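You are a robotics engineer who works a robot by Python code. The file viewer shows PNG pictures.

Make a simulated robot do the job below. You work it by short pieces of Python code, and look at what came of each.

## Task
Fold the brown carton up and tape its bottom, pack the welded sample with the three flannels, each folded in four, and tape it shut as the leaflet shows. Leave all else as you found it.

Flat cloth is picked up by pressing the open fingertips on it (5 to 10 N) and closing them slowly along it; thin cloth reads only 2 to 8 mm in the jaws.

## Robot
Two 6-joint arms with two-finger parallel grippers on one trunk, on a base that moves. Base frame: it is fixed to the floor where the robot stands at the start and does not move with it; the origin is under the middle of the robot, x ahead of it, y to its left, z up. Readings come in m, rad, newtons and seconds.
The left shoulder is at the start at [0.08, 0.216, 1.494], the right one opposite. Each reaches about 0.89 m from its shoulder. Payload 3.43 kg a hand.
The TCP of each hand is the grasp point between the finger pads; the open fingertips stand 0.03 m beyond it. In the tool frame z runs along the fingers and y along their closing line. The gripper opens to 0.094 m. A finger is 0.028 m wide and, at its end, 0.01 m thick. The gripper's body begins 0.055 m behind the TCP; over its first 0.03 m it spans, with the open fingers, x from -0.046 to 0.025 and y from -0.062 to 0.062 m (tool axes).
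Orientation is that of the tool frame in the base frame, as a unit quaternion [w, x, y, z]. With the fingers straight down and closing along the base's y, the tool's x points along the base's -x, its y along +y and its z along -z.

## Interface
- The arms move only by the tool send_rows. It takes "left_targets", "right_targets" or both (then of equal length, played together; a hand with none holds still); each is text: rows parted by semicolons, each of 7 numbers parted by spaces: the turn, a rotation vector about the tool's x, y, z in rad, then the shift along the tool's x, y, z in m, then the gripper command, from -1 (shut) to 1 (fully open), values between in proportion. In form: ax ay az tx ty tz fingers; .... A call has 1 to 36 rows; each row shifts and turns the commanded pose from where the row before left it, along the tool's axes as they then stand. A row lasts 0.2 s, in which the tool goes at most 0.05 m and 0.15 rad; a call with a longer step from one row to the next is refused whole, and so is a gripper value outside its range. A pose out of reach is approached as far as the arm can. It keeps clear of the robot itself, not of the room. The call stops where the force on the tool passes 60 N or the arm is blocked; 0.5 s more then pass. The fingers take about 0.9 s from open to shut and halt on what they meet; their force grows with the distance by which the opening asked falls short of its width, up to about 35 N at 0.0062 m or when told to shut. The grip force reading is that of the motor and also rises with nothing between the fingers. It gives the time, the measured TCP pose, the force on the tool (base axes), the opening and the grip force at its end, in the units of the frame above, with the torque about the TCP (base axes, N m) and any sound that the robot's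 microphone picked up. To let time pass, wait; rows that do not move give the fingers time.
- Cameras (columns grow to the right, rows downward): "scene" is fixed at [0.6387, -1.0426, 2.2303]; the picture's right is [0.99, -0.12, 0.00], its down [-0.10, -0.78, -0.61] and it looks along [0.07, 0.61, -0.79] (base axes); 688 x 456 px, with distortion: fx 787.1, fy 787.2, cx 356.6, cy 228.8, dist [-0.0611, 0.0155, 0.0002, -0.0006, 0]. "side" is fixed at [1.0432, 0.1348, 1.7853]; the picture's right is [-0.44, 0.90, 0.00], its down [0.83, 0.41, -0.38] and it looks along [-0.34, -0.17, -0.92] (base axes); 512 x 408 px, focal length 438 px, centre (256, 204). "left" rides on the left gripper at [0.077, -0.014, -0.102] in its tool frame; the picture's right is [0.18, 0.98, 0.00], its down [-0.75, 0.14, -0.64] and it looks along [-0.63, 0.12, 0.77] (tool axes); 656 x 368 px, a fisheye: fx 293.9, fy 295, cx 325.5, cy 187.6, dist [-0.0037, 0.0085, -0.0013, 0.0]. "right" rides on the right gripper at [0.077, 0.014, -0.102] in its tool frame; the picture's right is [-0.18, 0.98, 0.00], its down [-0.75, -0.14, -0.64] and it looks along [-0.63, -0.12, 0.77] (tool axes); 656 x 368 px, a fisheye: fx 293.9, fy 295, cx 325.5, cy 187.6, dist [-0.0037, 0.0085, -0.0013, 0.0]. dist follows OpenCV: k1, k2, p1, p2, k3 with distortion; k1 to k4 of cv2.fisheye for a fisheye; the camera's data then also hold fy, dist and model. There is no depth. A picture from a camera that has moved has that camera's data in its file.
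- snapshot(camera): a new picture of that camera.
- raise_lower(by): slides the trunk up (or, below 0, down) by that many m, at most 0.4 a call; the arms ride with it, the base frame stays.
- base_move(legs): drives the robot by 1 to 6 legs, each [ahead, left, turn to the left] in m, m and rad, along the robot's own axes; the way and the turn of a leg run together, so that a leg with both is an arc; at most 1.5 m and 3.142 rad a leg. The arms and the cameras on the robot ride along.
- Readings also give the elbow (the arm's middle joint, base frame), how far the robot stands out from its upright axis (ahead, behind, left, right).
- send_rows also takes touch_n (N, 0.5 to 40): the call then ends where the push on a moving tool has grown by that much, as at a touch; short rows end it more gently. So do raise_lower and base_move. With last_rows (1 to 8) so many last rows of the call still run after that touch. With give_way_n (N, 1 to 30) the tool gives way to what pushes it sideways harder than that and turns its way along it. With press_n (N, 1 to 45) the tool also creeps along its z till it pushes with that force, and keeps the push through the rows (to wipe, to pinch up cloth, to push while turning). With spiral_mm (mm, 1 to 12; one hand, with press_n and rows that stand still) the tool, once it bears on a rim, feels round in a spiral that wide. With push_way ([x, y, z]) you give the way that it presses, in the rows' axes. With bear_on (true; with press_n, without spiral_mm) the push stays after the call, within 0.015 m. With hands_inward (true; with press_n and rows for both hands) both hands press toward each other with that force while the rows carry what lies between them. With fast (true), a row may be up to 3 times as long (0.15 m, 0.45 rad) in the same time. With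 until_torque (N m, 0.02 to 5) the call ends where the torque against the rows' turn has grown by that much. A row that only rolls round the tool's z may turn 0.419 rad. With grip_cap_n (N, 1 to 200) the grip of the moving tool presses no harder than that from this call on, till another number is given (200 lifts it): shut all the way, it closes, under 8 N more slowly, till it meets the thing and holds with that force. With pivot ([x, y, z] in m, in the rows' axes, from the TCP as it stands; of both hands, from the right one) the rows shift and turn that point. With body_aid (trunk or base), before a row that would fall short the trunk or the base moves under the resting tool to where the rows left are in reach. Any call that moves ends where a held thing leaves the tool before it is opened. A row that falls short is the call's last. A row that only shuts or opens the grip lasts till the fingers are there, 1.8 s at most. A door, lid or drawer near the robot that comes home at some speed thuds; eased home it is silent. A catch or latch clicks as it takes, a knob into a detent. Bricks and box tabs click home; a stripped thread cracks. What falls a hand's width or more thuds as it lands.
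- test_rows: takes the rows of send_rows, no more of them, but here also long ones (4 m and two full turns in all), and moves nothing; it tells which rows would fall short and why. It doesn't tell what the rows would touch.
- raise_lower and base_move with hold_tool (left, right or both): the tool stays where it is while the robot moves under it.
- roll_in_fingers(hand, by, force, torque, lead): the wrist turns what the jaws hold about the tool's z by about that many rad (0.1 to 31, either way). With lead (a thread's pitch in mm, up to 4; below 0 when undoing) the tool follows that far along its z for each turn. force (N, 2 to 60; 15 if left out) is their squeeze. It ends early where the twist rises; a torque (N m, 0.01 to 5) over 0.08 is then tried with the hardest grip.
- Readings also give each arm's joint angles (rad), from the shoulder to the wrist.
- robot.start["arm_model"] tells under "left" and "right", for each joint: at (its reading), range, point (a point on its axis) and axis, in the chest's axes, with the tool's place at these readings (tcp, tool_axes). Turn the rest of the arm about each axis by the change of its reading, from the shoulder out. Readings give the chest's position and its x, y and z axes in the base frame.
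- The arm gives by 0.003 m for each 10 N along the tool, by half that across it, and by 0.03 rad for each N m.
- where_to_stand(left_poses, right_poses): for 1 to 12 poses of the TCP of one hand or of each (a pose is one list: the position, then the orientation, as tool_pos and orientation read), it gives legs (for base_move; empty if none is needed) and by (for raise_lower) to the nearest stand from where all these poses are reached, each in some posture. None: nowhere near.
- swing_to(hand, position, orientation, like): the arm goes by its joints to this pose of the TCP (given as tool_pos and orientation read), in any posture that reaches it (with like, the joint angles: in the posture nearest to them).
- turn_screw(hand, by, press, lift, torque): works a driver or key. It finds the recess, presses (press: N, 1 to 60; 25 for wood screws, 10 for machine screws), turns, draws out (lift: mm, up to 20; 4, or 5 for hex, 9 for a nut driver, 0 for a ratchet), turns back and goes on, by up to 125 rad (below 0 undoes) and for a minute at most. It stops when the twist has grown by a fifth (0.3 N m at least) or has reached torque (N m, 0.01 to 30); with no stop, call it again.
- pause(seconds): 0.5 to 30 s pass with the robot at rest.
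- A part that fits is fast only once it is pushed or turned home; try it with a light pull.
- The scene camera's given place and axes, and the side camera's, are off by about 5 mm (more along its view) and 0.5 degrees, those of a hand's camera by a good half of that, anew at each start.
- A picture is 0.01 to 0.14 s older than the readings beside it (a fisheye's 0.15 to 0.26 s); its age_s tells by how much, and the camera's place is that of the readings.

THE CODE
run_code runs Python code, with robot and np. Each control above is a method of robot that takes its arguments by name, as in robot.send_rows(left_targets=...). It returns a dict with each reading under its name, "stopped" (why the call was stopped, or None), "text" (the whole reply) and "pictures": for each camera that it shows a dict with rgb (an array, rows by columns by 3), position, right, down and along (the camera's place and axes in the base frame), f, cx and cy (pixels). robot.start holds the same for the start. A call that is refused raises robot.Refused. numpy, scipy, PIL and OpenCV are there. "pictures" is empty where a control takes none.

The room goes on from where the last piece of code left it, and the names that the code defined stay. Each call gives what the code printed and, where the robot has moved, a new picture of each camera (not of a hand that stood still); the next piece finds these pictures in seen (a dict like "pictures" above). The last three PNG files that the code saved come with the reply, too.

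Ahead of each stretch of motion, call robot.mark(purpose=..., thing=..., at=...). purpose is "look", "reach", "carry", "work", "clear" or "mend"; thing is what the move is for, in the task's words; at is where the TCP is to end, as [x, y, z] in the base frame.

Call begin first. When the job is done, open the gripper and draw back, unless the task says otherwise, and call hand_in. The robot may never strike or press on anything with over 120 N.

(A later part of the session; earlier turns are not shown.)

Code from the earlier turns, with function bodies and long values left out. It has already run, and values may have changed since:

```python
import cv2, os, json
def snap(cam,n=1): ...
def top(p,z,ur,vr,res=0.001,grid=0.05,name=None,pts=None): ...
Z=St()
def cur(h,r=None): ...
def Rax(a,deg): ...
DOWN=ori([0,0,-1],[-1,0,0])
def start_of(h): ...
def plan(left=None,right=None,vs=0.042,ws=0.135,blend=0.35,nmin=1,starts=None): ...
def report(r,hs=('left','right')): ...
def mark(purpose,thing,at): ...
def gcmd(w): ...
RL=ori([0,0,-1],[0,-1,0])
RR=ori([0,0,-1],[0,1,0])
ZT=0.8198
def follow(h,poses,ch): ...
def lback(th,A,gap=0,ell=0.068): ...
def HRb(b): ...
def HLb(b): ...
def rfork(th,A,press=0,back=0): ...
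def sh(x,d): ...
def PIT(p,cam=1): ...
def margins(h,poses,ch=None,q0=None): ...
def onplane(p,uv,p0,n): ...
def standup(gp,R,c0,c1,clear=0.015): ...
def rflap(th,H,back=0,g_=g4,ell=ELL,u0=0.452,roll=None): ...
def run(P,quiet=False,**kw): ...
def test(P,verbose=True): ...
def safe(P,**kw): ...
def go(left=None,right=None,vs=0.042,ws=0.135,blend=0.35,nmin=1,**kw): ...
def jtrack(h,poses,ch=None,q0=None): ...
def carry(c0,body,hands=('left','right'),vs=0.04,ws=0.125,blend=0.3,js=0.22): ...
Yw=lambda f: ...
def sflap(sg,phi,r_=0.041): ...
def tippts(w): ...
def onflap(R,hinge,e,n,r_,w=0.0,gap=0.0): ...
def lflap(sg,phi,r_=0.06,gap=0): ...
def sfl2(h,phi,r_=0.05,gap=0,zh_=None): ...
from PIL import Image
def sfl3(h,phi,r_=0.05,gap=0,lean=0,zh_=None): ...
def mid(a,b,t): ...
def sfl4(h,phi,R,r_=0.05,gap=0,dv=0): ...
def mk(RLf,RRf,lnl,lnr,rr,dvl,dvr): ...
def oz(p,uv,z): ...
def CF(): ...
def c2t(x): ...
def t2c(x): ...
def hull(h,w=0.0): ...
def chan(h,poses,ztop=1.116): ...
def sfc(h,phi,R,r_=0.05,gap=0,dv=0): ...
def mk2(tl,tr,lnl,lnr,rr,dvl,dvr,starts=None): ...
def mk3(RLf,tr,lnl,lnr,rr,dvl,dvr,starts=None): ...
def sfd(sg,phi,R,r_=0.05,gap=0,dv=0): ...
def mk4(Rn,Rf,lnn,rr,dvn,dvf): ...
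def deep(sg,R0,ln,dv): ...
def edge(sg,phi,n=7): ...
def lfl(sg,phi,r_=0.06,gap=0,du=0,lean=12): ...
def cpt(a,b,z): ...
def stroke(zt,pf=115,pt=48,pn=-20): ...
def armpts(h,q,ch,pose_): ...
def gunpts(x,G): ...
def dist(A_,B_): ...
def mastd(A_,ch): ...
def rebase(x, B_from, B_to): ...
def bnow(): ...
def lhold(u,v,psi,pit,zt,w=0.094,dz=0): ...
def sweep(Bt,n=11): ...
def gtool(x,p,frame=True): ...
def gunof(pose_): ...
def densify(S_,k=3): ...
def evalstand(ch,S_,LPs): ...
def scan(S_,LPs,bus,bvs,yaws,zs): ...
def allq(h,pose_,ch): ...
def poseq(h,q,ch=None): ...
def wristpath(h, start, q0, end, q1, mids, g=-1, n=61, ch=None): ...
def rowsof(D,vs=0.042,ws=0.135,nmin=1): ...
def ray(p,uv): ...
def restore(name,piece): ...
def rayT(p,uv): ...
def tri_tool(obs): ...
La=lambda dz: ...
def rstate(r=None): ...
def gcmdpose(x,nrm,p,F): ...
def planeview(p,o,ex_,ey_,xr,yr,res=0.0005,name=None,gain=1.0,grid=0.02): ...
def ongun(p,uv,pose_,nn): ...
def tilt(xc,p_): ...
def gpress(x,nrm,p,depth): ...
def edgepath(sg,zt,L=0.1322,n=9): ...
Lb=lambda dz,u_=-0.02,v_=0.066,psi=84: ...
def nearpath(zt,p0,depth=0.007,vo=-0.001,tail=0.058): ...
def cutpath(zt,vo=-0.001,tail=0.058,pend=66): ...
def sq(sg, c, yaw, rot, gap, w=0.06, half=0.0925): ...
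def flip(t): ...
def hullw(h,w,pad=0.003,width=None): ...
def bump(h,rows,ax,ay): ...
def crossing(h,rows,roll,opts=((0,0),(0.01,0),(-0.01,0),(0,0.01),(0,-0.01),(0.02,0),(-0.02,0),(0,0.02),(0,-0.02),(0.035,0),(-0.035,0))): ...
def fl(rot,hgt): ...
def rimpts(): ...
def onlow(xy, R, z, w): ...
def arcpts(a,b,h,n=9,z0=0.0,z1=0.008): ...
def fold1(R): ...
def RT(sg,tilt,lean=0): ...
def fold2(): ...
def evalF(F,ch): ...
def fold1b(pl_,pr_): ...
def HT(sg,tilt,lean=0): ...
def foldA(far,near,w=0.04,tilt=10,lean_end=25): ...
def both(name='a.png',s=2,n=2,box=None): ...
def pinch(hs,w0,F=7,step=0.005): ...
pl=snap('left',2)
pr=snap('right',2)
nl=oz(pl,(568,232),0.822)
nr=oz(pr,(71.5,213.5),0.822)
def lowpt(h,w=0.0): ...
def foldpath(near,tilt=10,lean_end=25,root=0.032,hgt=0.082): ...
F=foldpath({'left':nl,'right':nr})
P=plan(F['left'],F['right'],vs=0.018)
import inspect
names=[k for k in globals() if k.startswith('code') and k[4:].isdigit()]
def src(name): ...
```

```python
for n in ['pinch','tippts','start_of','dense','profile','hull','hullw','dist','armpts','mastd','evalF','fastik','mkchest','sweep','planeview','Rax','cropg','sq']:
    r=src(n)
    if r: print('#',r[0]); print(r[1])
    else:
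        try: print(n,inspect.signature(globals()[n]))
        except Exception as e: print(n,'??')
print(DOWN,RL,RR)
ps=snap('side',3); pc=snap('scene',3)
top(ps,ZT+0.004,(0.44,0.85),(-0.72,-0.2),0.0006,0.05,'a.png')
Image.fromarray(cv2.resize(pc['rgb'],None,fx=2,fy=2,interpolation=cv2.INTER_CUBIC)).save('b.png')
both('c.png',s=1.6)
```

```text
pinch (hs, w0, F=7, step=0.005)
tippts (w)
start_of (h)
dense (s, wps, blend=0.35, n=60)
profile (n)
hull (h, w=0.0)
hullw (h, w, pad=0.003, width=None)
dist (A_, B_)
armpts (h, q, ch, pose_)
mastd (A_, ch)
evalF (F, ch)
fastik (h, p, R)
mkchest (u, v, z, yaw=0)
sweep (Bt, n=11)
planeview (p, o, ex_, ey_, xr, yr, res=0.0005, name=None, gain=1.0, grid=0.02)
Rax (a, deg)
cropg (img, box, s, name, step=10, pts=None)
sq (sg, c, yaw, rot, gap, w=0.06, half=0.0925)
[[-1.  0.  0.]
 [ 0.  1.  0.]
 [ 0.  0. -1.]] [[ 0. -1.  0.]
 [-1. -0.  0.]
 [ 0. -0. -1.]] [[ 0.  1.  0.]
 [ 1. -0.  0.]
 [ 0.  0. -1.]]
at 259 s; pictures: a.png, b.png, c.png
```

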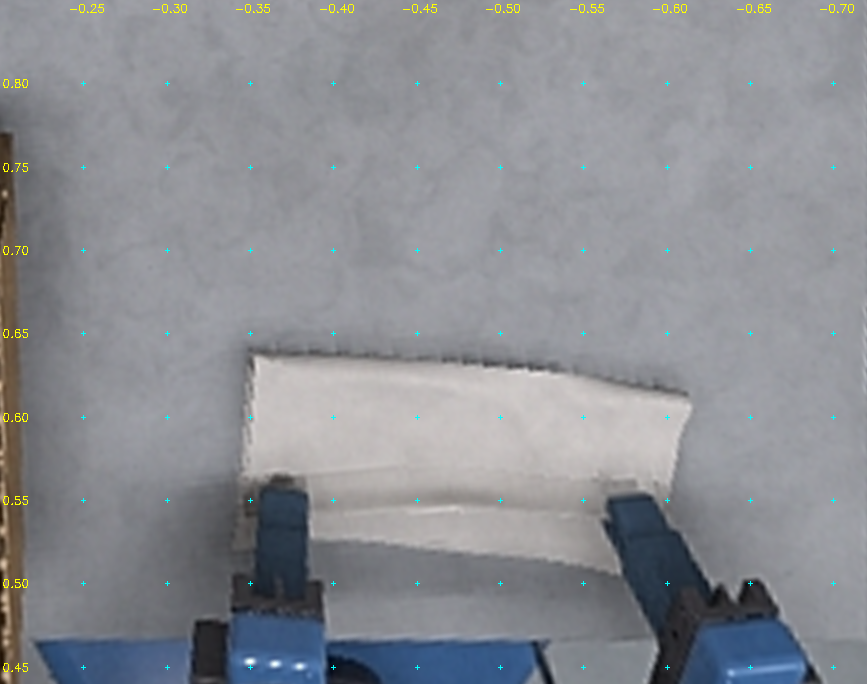

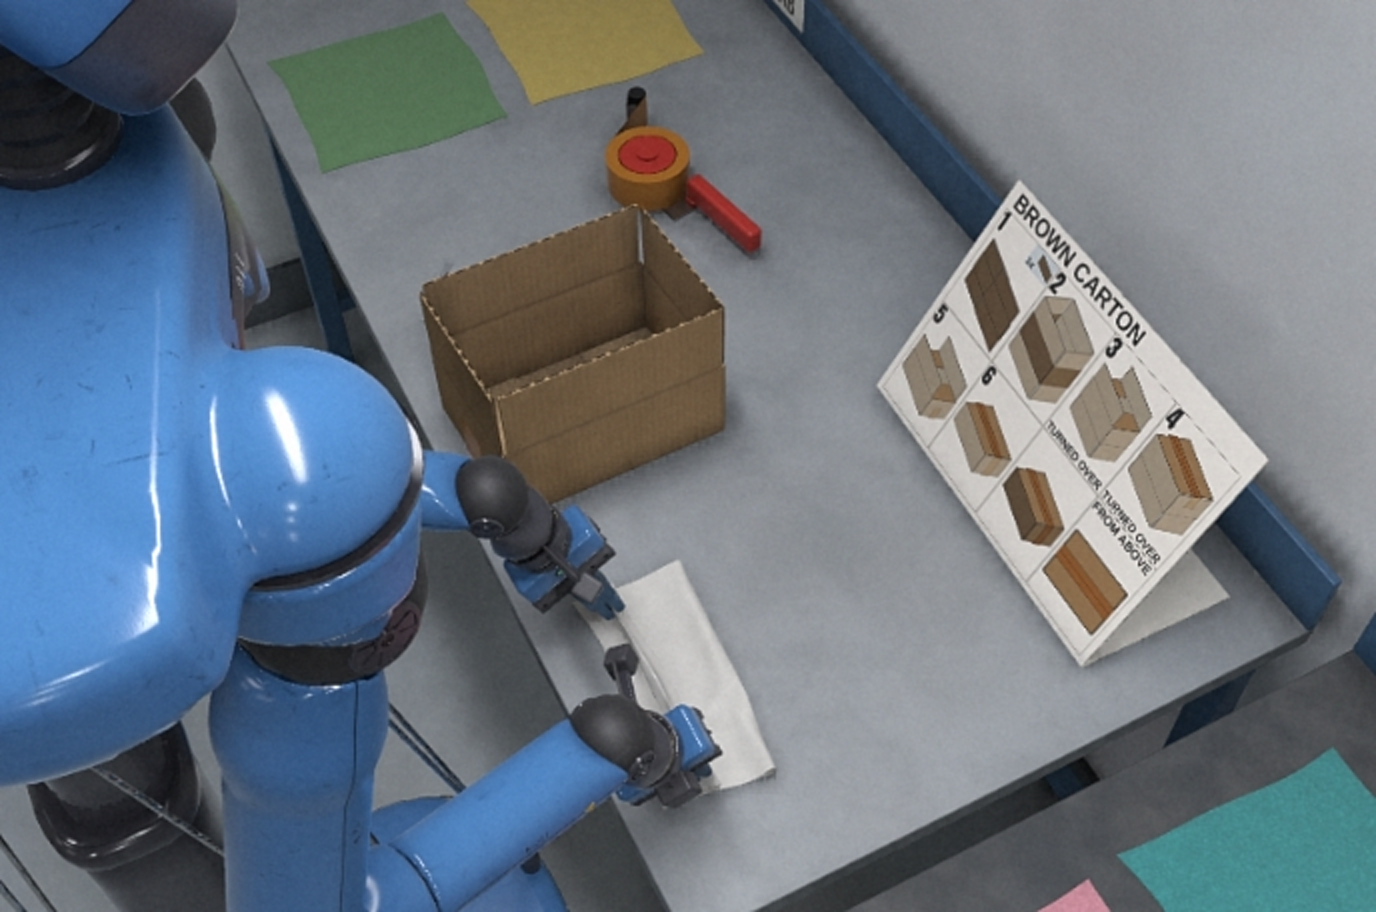

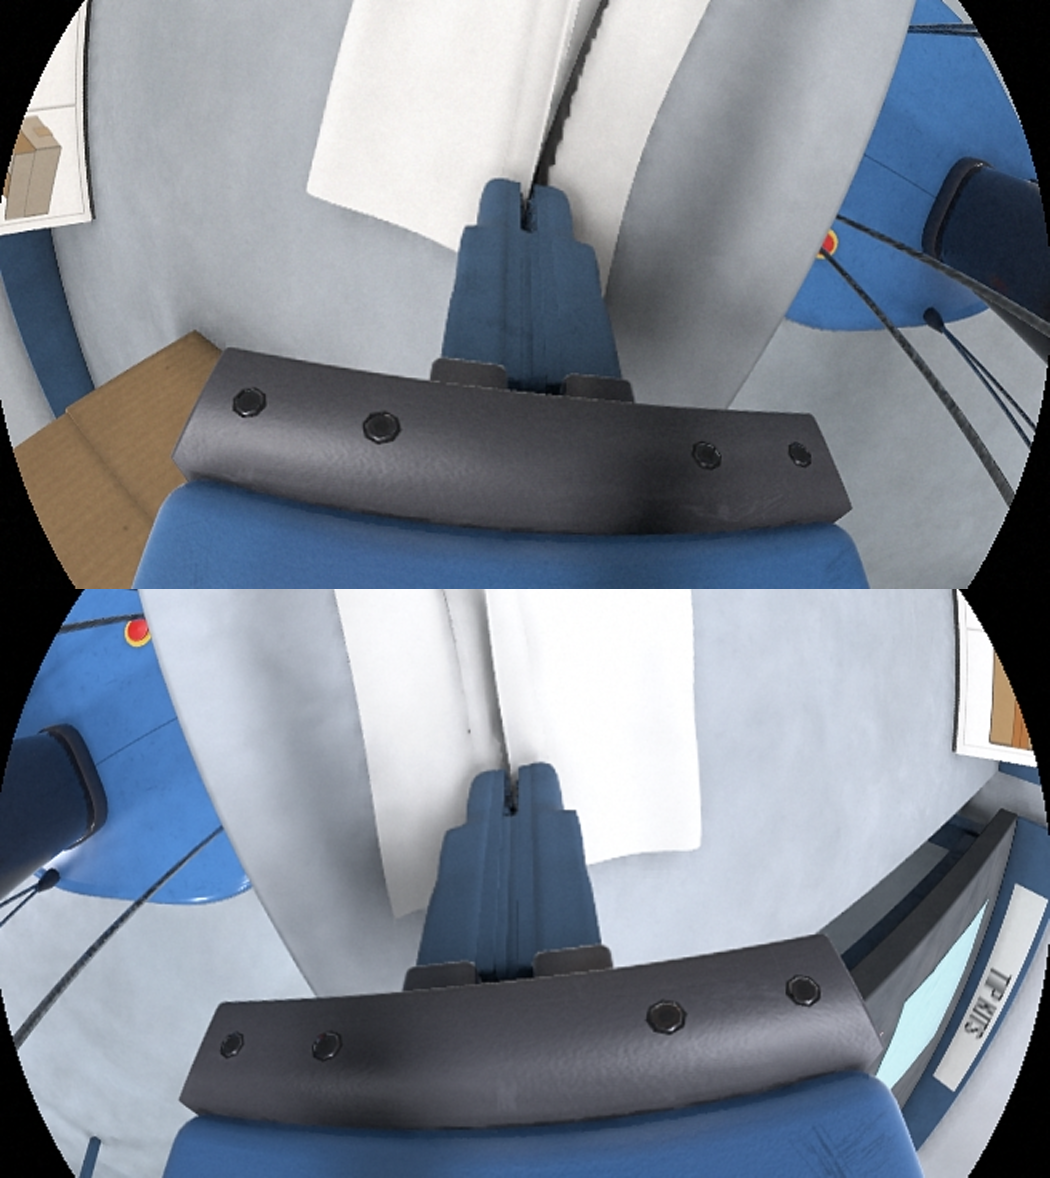

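```python
both('a.png',s=4,n=4,box=(220,0,460,170))
top(ps,ZT+0.008,(0.48,0.67),(-0.64,-0.32),0.0003,0.02,'b.png')
print(tippts(0.04)); report(Z.r)
import dis,io
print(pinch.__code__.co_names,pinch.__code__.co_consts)
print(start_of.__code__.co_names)
```

```text
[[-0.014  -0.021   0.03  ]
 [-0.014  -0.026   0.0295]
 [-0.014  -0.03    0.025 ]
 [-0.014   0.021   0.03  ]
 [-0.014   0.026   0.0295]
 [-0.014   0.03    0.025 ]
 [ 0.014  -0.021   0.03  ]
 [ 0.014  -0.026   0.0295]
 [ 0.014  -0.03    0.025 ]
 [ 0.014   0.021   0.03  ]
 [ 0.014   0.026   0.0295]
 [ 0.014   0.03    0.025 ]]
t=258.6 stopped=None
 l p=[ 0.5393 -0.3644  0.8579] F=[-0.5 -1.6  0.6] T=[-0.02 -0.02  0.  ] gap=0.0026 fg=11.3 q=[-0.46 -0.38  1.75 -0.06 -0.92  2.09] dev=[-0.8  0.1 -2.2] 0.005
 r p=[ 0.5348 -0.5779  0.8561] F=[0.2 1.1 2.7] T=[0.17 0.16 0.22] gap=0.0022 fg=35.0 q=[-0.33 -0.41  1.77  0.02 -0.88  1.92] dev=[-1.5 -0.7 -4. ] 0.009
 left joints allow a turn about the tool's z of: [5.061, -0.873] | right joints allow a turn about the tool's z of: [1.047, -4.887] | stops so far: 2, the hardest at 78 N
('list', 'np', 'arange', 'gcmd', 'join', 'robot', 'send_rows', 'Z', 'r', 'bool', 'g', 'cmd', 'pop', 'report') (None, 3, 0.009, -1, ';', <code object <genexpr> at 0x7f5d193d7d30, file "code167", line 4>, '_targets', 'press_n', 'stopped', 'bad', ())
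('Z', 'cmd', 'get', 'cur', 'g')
at 259 s; pictures: a.png, b.png
```

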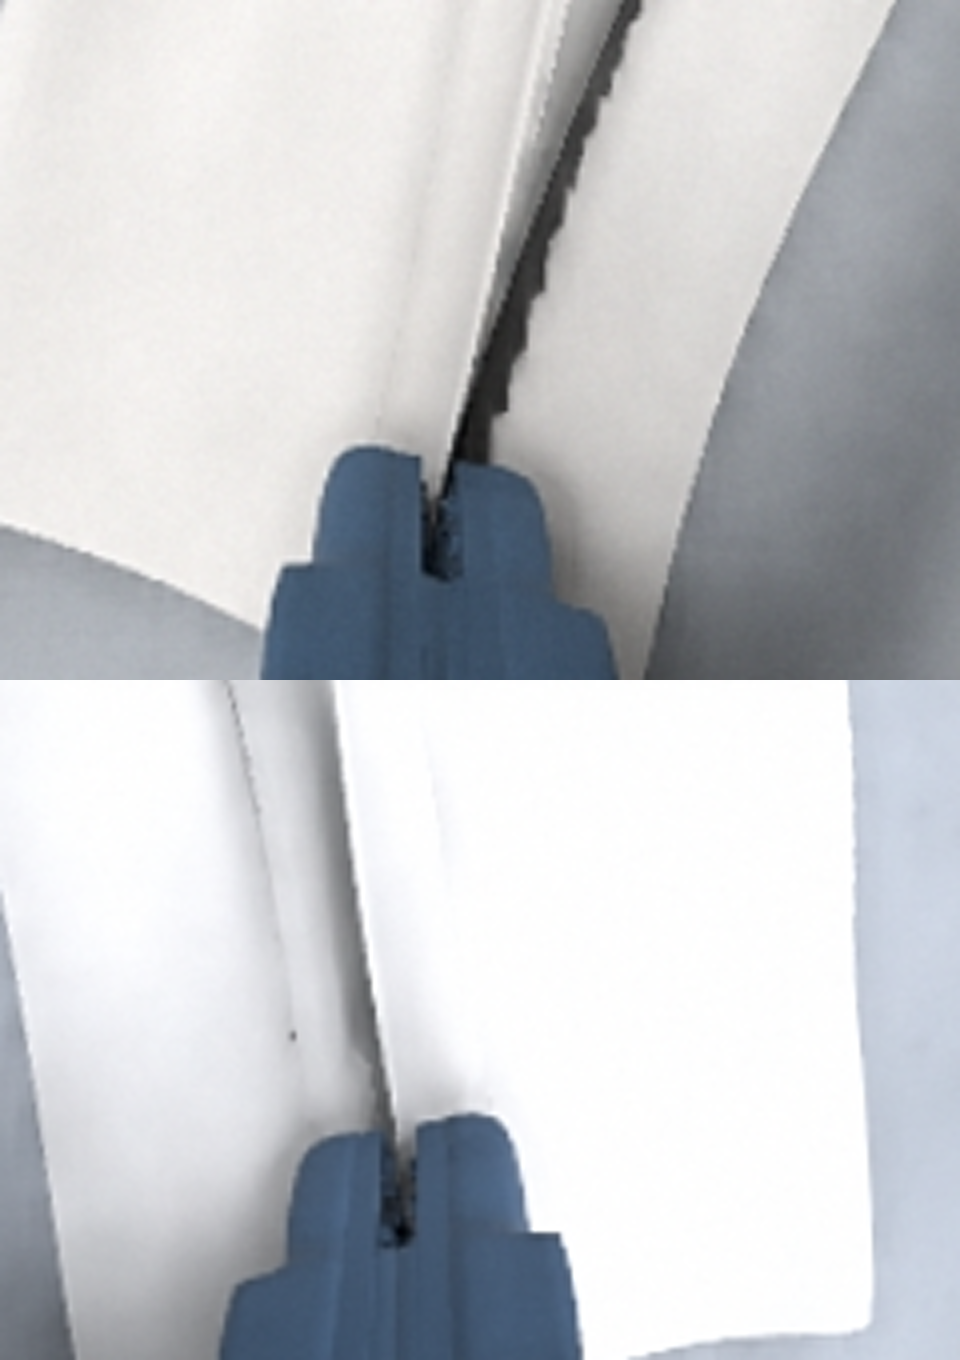

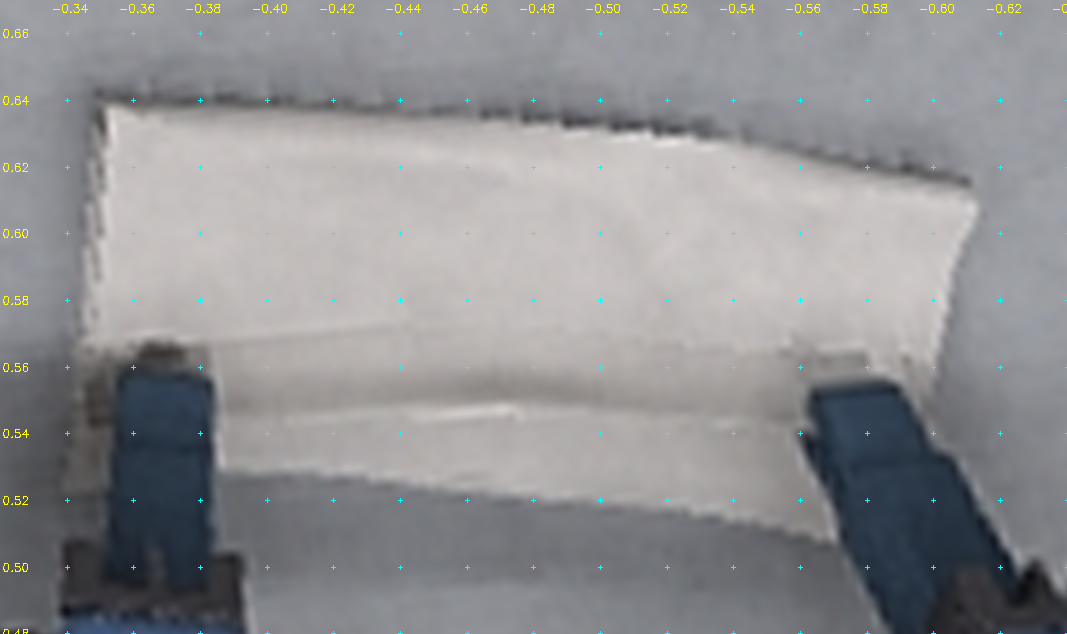

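```python
W={}
for h in('left','right'):
    p,R=Z.cmd[h]; W[h]=[(p+np.array([-0.008,0,0.003]),R,gcmd(0.018))]
mark('clear','white flannel',W['left'][0][0])
r=go(W['left'],W['right'],nmin=3)
both('a.png',s=3,n=3,box=(180,0,500,190))
ps=snap('side',3); top(ps,ZT+0.008,(0.46,0.67),(-0.64,-0.32),0.0003,0.02,'b.png');
```

```text
t=259.5 stopped=None
 l p=[ 0.5315 -0.3639  0.8602] F=[-0.6 -1.4 -0.3] T=[ 0.05 -0.15  0.1 ] gap=0.0179 fg=0.1 q=[-0.47 -0.4   1.77 -0.06 -0.92  2.11] dev=[-0.6  0.6 -2.9] 0.006
 r p=[ 0.5275 -0.5781  0.8588] F=[0.1 0.5 0.8] T=[0.27 0.11 0.01] gap=0.0178 fg=0.1 q=[-0.35 -0.43  1.79  0.01 -0.89  1.94] dev=[-0.8 -1.  -4.3] 0.003
 left joints allow a turn about the tool's z of: [5.061, -0.873] | right joints allow a turn about the tool's z of: [1.047, -4.887] | stops so far: 2, the hardest at 78 N
at 259 s; pictures: scene, right, left, side, a.png, b.png
```

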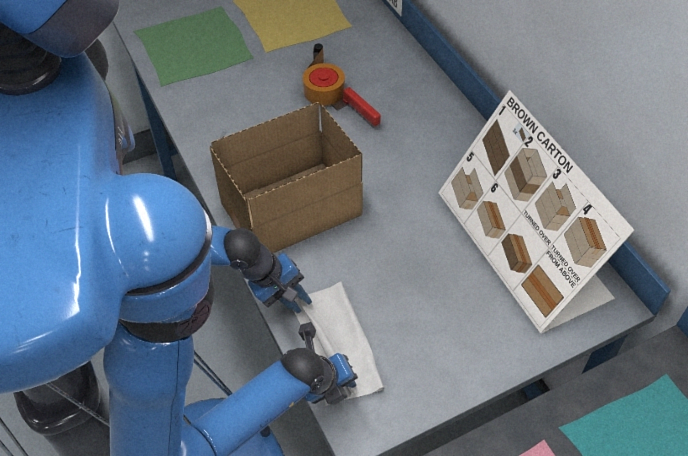

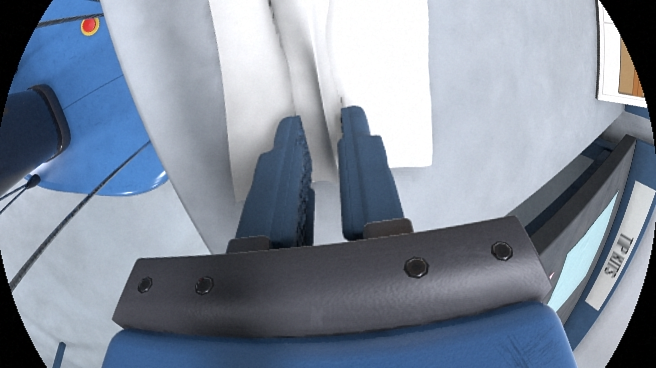

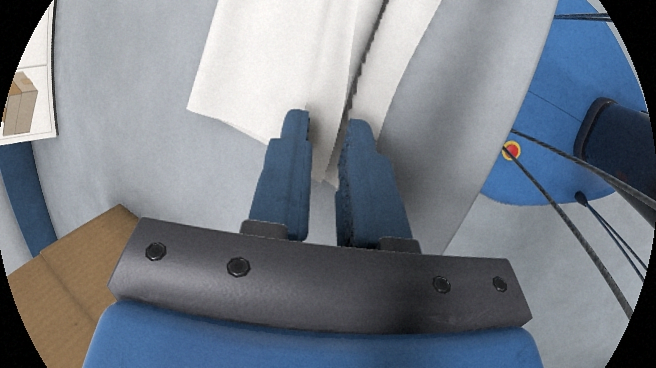

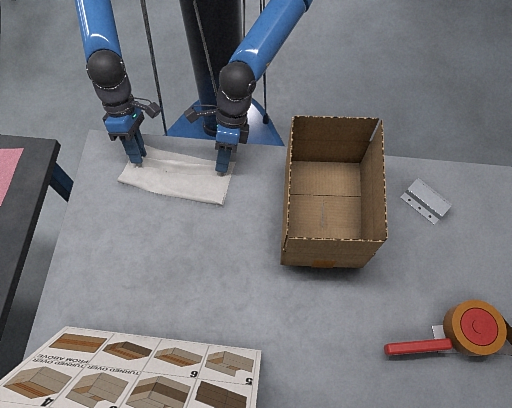

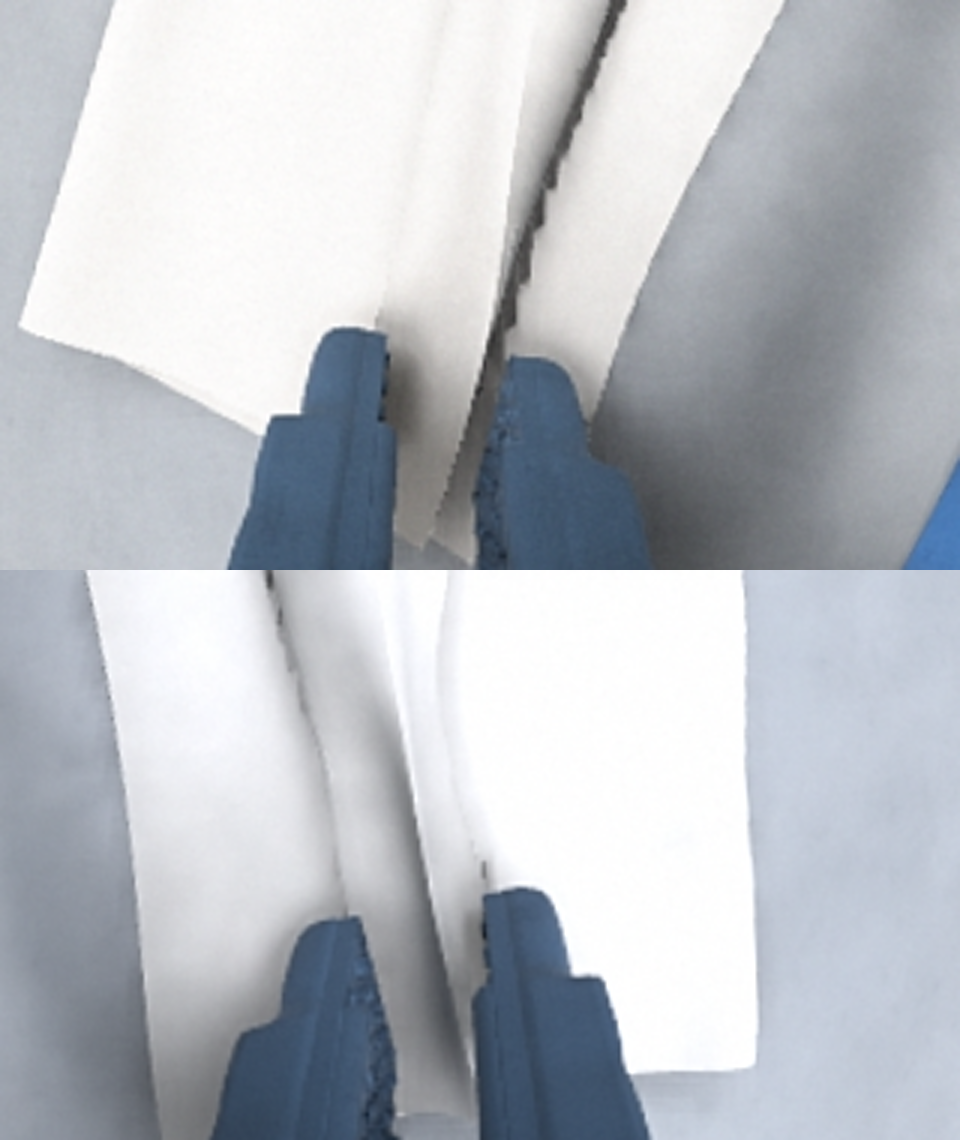

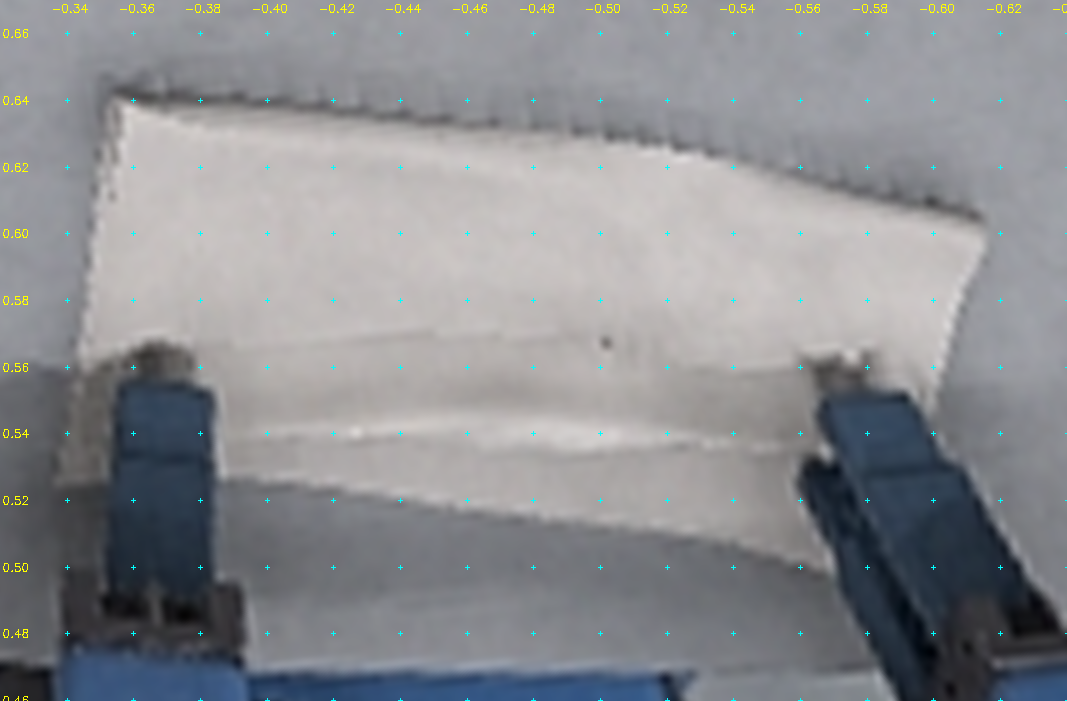

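```python
def fingers(x,w):
    X=x[0]+tippts(w)@x[1].T; a=X[tippts(w)[:,1]>0]; b=X[tippts(w)[:,1]<0]
    return a,b
for h in('left','right'):
    a,b=fingers(cur(h),0.018)
    for X in(a,b): 
        print(h,(X[X[:,2].argmin()]-[0,0,ZT]).round(4),'mean',(X[[0,3]].mean(0)-[0,0,ZT]).round(4))
def fartip(sg,w):
    # tool-frame point of the far fingertip's inner edge (middle)
    R=HT(sg,0); s=np.sign(R[0,1]); return np.array([0,s*(w/2+0.001),0.03])
W={}
for h,sg in(('left',1),('right',-1)):
    p,R=cur(h); off=Z.cmd[h][0]-p; t0=p+R@fartip(sg,0.018); print(h,t0-[0,0,ZT],off)
    L=[]
    for du,z,lean,tl in((0.002,0.0125,14,8),(0.0,0.0105,2,6),(-0.03,0.010,0,6),(-0.065,0.010,0,6),(-0.075,0.035,0,6)):
        R=HT(sg,tl,lean); t=np.array([t0[0]+du,t0[1],ZT+z]); L.append((t-R@fartip(sg,0.018)+off,R,gcmd(0.018)))
    W[h]=L
P=plan(W['left'][:4],W['right'][:4],vs=0.016,ws=0.1); print(len(P['left']))
for h in P:
    off=Z.cmd[h][0]-cur(h)[0]
    print(h,[tuple((np.array([f[:,2].min() for f in fingers((x[0]-off,x[1]),0.018)])*1000-ZT*1000).round(1)) for x in P[h]]); print(margins(h,P[h]))
test(P)
```

```text
left [ 0.5301 -0.3559  0.0054] mean [ 0.5349 -0.3694  0.0094]
left [ 0.553  -0.3541  0.0152] mean [ 0.5531 -0.3679  0.0176]
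right [ 0.5492 -0.5879  0.0139] mean [ 0.5491 -0.5741  0.0163]
right [ 0.5263 -0.5861  0.004 ] mean [ 0.531  -0.5726  0.0081]
left [ 0.5531 -0.3679  0.0176] [ 0.0006 -0.0006  0.0029]
right [ 0.5491 -0.5741  0.0163] [0.0008 0.001  0.0043]
10
left [(np.float64(5.2), np.float64(14.5)), (np.float64(5.1), np.float64(12.6)), (np.float64(5.3), np.float64(10.7)), (np.float64(6.6), np.float64(9.7)), (np.float64(8.1), np.float64(9.1)), (np.float64(8.4), np.float64(8.7)), (np.float64(8.5), np.float64(8.6)), (np.float64(8.5), np.float64(8.5)), (np.float64(8.5), np.float64(8.5)), (np.float64(8.5), np.float64(8.5))]
mar [1.41 0.77 0.77 2.77 0.56 0.91]  min|q6| 0.96 maxdq 0.12 Dmax 0.509 end [-0.45 -0.32  1.79  0.1  -1.42  2.02]
right [(np.float64(13.3), np.float64(4.1)), (np.float64(12.0), np.float64(4.4)), (np.float64(10.6), np.float64(5.2)), (np.float64(9.7), np.float64(6.6)), (np.float64(9.1), np.float64(8.1)), (np.float64(8.7), np.float64(8.4)), (np.float64(8.6), np.float64(8.5)), (np.float64(8.5), np.float64(8.5)), (np.float64(8.5), np.float64(8.5)), (np.float64(8.5), np.float64(8.5))]
mar [1.52 0.73 0.74 2.76 0.55 1.07]  min|q6| 0.95 maxdq 0.13 Dmax 0.502 end [-0.35 -0.36  1.82  0.1  -1.43  1.9 ]
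TEST: every row is in reach
at 259 s; pictures: scene, side
```

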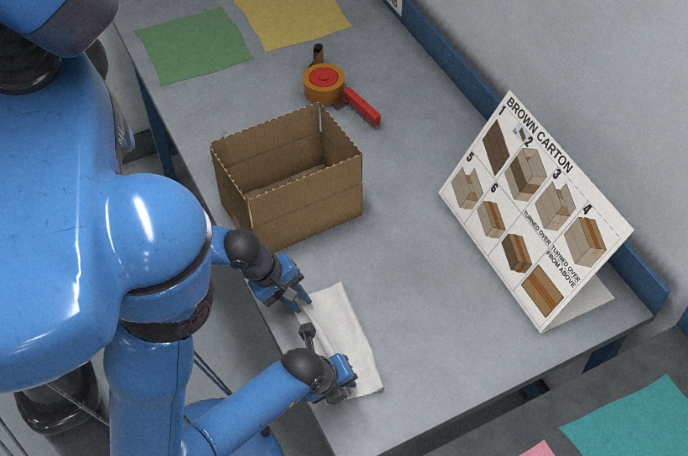

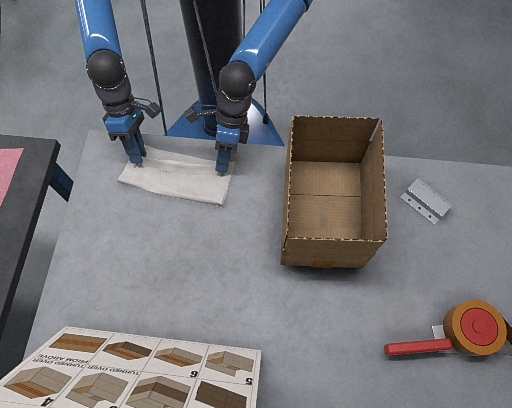

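```python
W={}
for h,sg in(('left',1),('right',-1)):
    p,R=cur(h); off=Z.cmd[h][0]-p; t0=p+R@fartip(sg,0.018); L=[]
    for du,z,lean,tl in((0.006,0.016,14,8),(0.008,0.013,2,5),(-0.01,0.012,0,5),(-0.028,0.0115,0,5)):
        R=HT(sg,tl,lean); t=np.array([t0[0]+du,t0[1],ZT+z]); L.append((t-R@fartip(sg,0.018)+off,R,gcmd(0.018)))
    W[h]=L
mark('work','white flannel',W['left'][-1][0])
r=go(W['left'],W['right'],vs=0.016,ws=0.1)
both('a.png',s=3,n=3,box=(180,0,500,190))
ps=snap('side',3); top(ps,ZT+0.008,(0.46,0.67),(-0.64,-0.32),0.0003,0.02,'b.png');
```

```text
t=261.6 stopped=None
 l p=[ 0.5156 -0.3651  0.8615] F=[-0.1 -0.5  0.6] T=[ 0.08 -0.12  0.17] gap=0.0179 fg=0.1 q=[-0.4  -0.23  1.72  0.08 -1.45  1.97] dev=[-0.1  0.8 -2.5] 0.001
 r p=[ 0.5112 -0.5769  0.8613] F=[-0.8  0.3 -0.9] T=[ 0.14 -0.16 -0.01] gap=0.0178 fg=0.1 q=[-0.32 -0.26  1.74  0.08 -1.45  1.87] dev=[-0.8 -1.2 -4.1] 0.006
 left joints allow a turn about the tool's z of: [4.887, -1.047] | right joints allow a turn about the tool's z of: [1.047, -4.887] | stops so far: 2, the hardest at 78 N
at 262 s; pictures: scene, right, left, side, a.png, b.png
```

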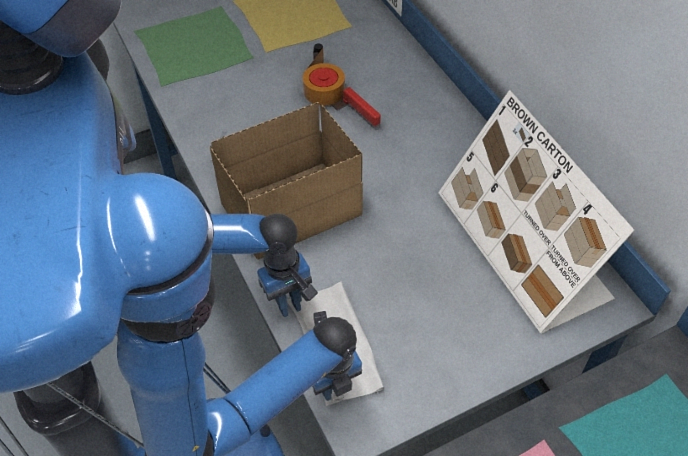

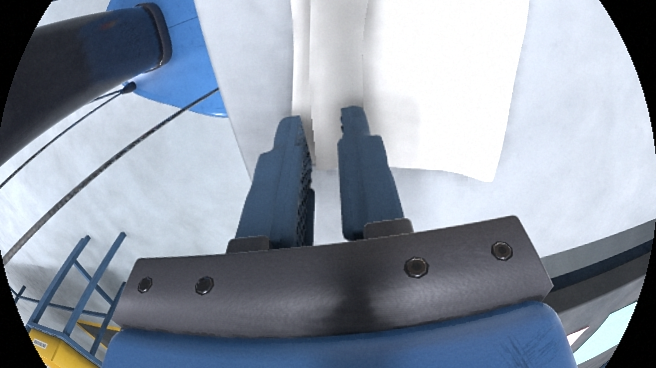

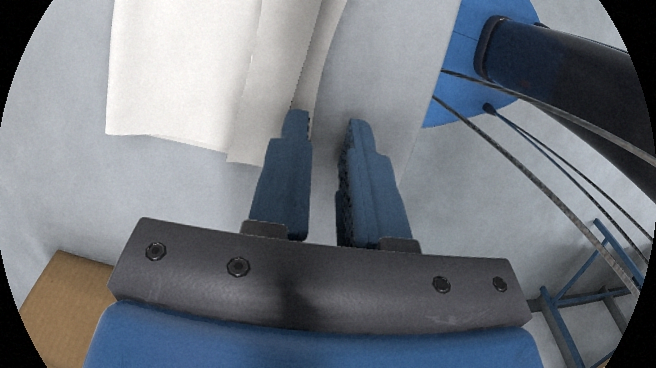

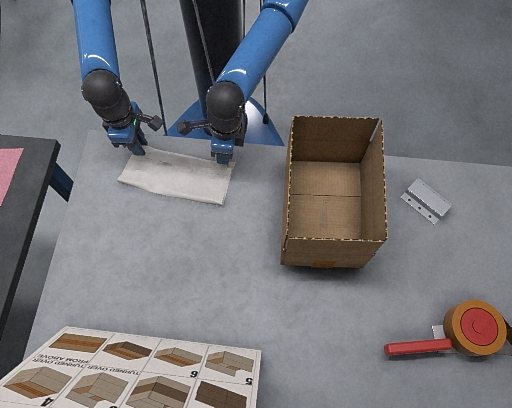

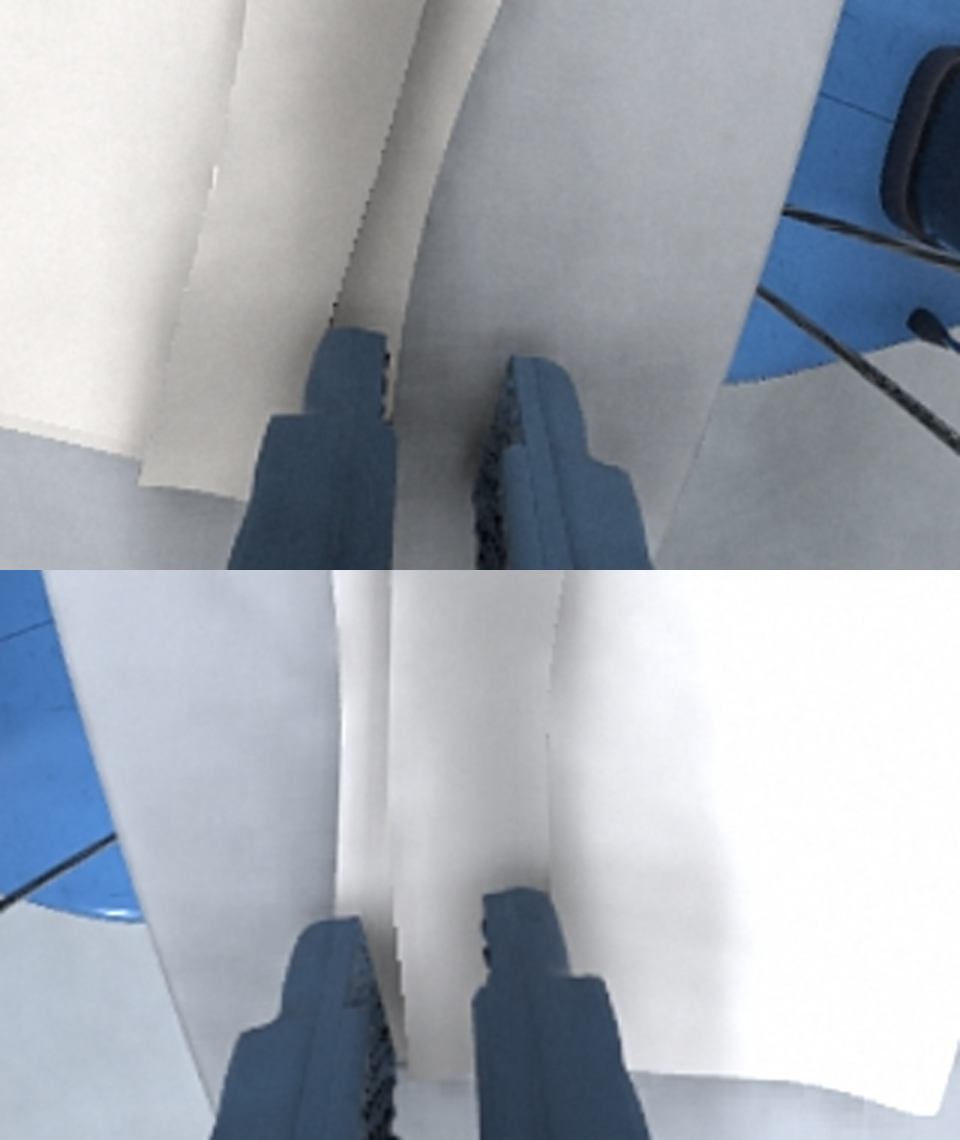

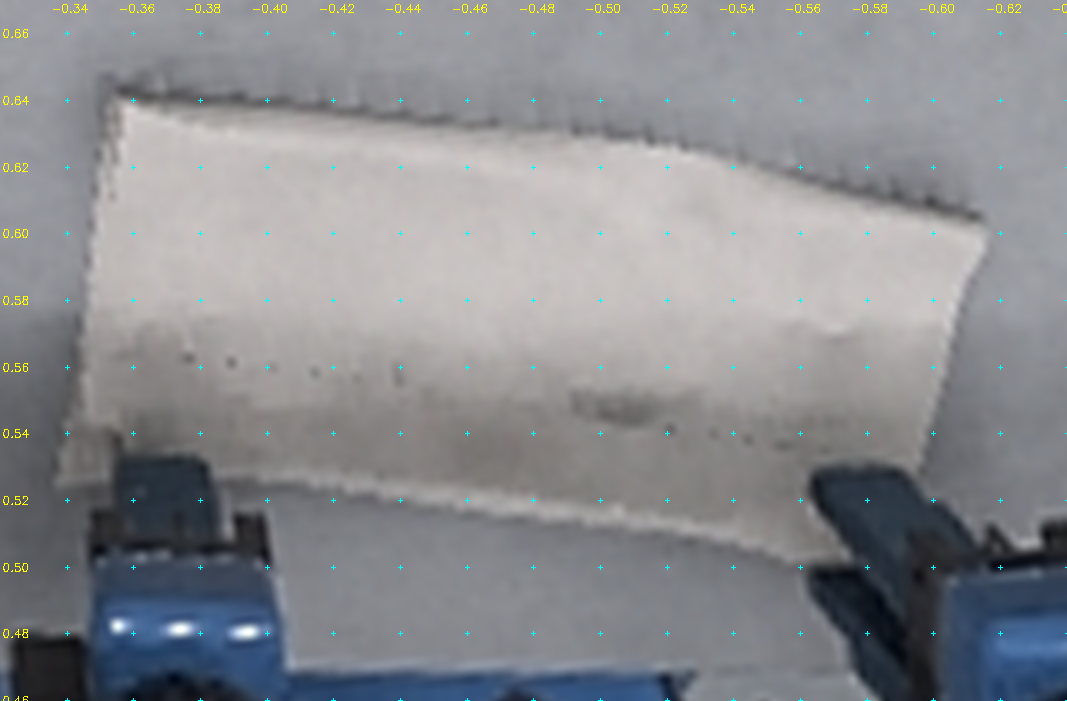

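```python
for h in('left','right'):
    p=snap(h,3); top(p,ZT+0.006,(0.48,0.66),(-0.50,-0.32) if h=='left' else (-0.64,-0.46),0.0003,0.02,'a.png' if h=='left' else 'b.png')
print([ (h,(cur(h)[0]+cur(h)[1]@fartip(sg,0.018)-[0,0,ZT]).round(4)) for h,sg in(('left',1),('right',-1))])
```

```text
[('left', array([ 0.5256, -0.3677,  0.0118])), ('right', array([ 0.5213, -0.5743,  0.0117]))]
at 262 s; pictures: a.png, b.png
```

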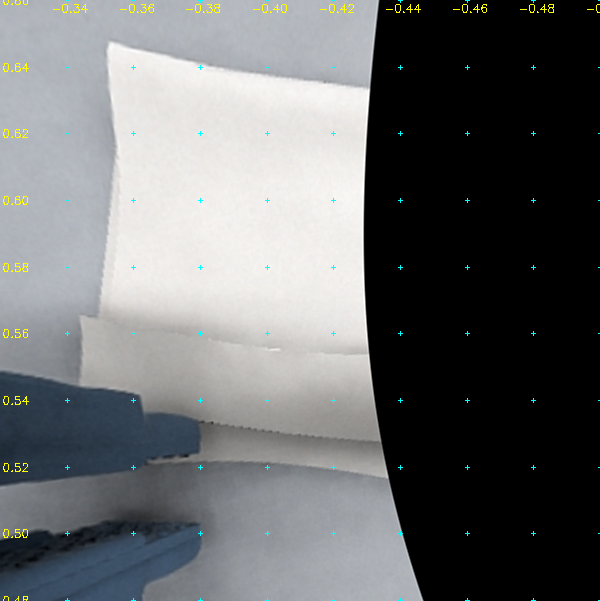

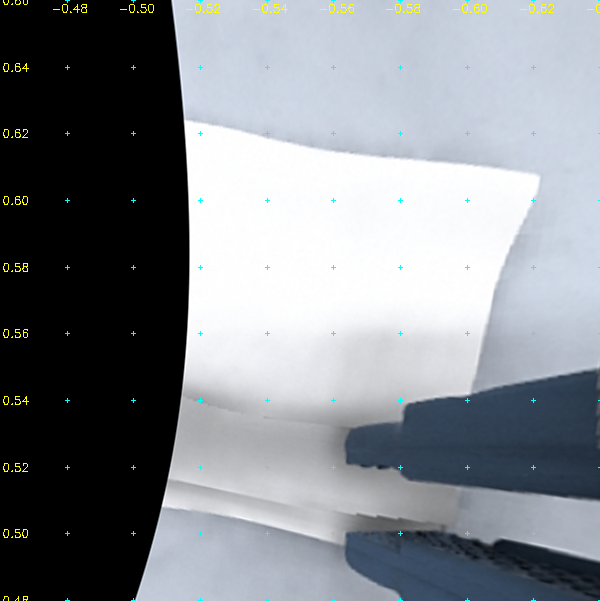

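```python
OFF={h:Z.cmd[h][0]-cur(h)[0] for h in('left','right')}; print(OFF)
FE={'left':(0.560,-0.378),'right':(0.532,-0.570)}
def ft(h,du,z,w=0.05,tl=2,yaw=-7):
    sg=1 if h=='left' else -1; R=Rax('z',yaw)@HT(sg,tl,0); d=Rax('z',yaw)@np.array([du,0,0])
    t=np.array([*FE[h],ZT+z])+d; return (t-R@fartip(sg,w)+OFF[h],R,gcmd(w))
W={h:[ft(h,-0.008,0.018,0.035,4,-4),ft(h,0.007,0.015),ft(h,0.007,0.0055),ft(h,-0.003,0.0055)] for h in FE}
mark('work','white flannel',W['left'][-1][0])
P1=plan(W['left'][:2],W['right'][:2],vs=0.02,nmin=4); r=safe(P1,quiet=True)
if not r['bad']: r=go(W['left'][2:],W['right'][2:],vs=0.006,blend=0.15)
print([ (h,(cur(h)[0]+cur(h)[1]@fartip(sg,0.05)-[0,0,ZT]).round(4)) for h,sg in(('left',1),('right',-1))])
ims=[top(snap(h,3),ZT+0.006,(0.48,0.66),(-0.50,-0.32) if h=='left' else (-0.64,-0.46),0.0003,0.02) for h in('left','right')]
Image.fromarray(np.hstack(ims)).save('b.png'); both('a.png',s=4,n=3,box=(200,30,460,190))
```

```text
{'left': array([ 0.0001, -0.0008,  0.0025]), 'right': array([0.0008, 0.0012, 0.0041])}
t=264.3 stopped=None
 l p=[ 0.531  -0.3733  0.8553] F=[ 0.   0.4 -0.7] T=[ 0.27 -0.06  0.18] gap=0.0506 fg=0.1 q=[-0.44 -0.16  1.64  0.03 -1.47  1.89] dev=[-0.5  0.9 -2.5] 0.007
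 r p=[ 0.5029 -0.5672  0.8561] F=[-1.6 -1.3  1.8] T=[ 0.19 -0.15  0.06] gap=0.0499 fg=0.0 q=[-0.4  -0.27  1.73  0.03 -1.44  2.08] dev=[-1.  -0.9 -3.3] 0.010
 left joints allow a turn about the tool's z of: [4.887, -1.047] | right joints allow a turn about the tool's z of: [0.873, -5.061] | stops so far: 2, the hardest at 78 N
[('left', array([ 0.5564, -0.3774,  0.0053])), ('right', array([ 0.5291, -0.5691,  0.0065]))]
at 264 s; pictures: scene, right, left, side, b.png, a.png
```

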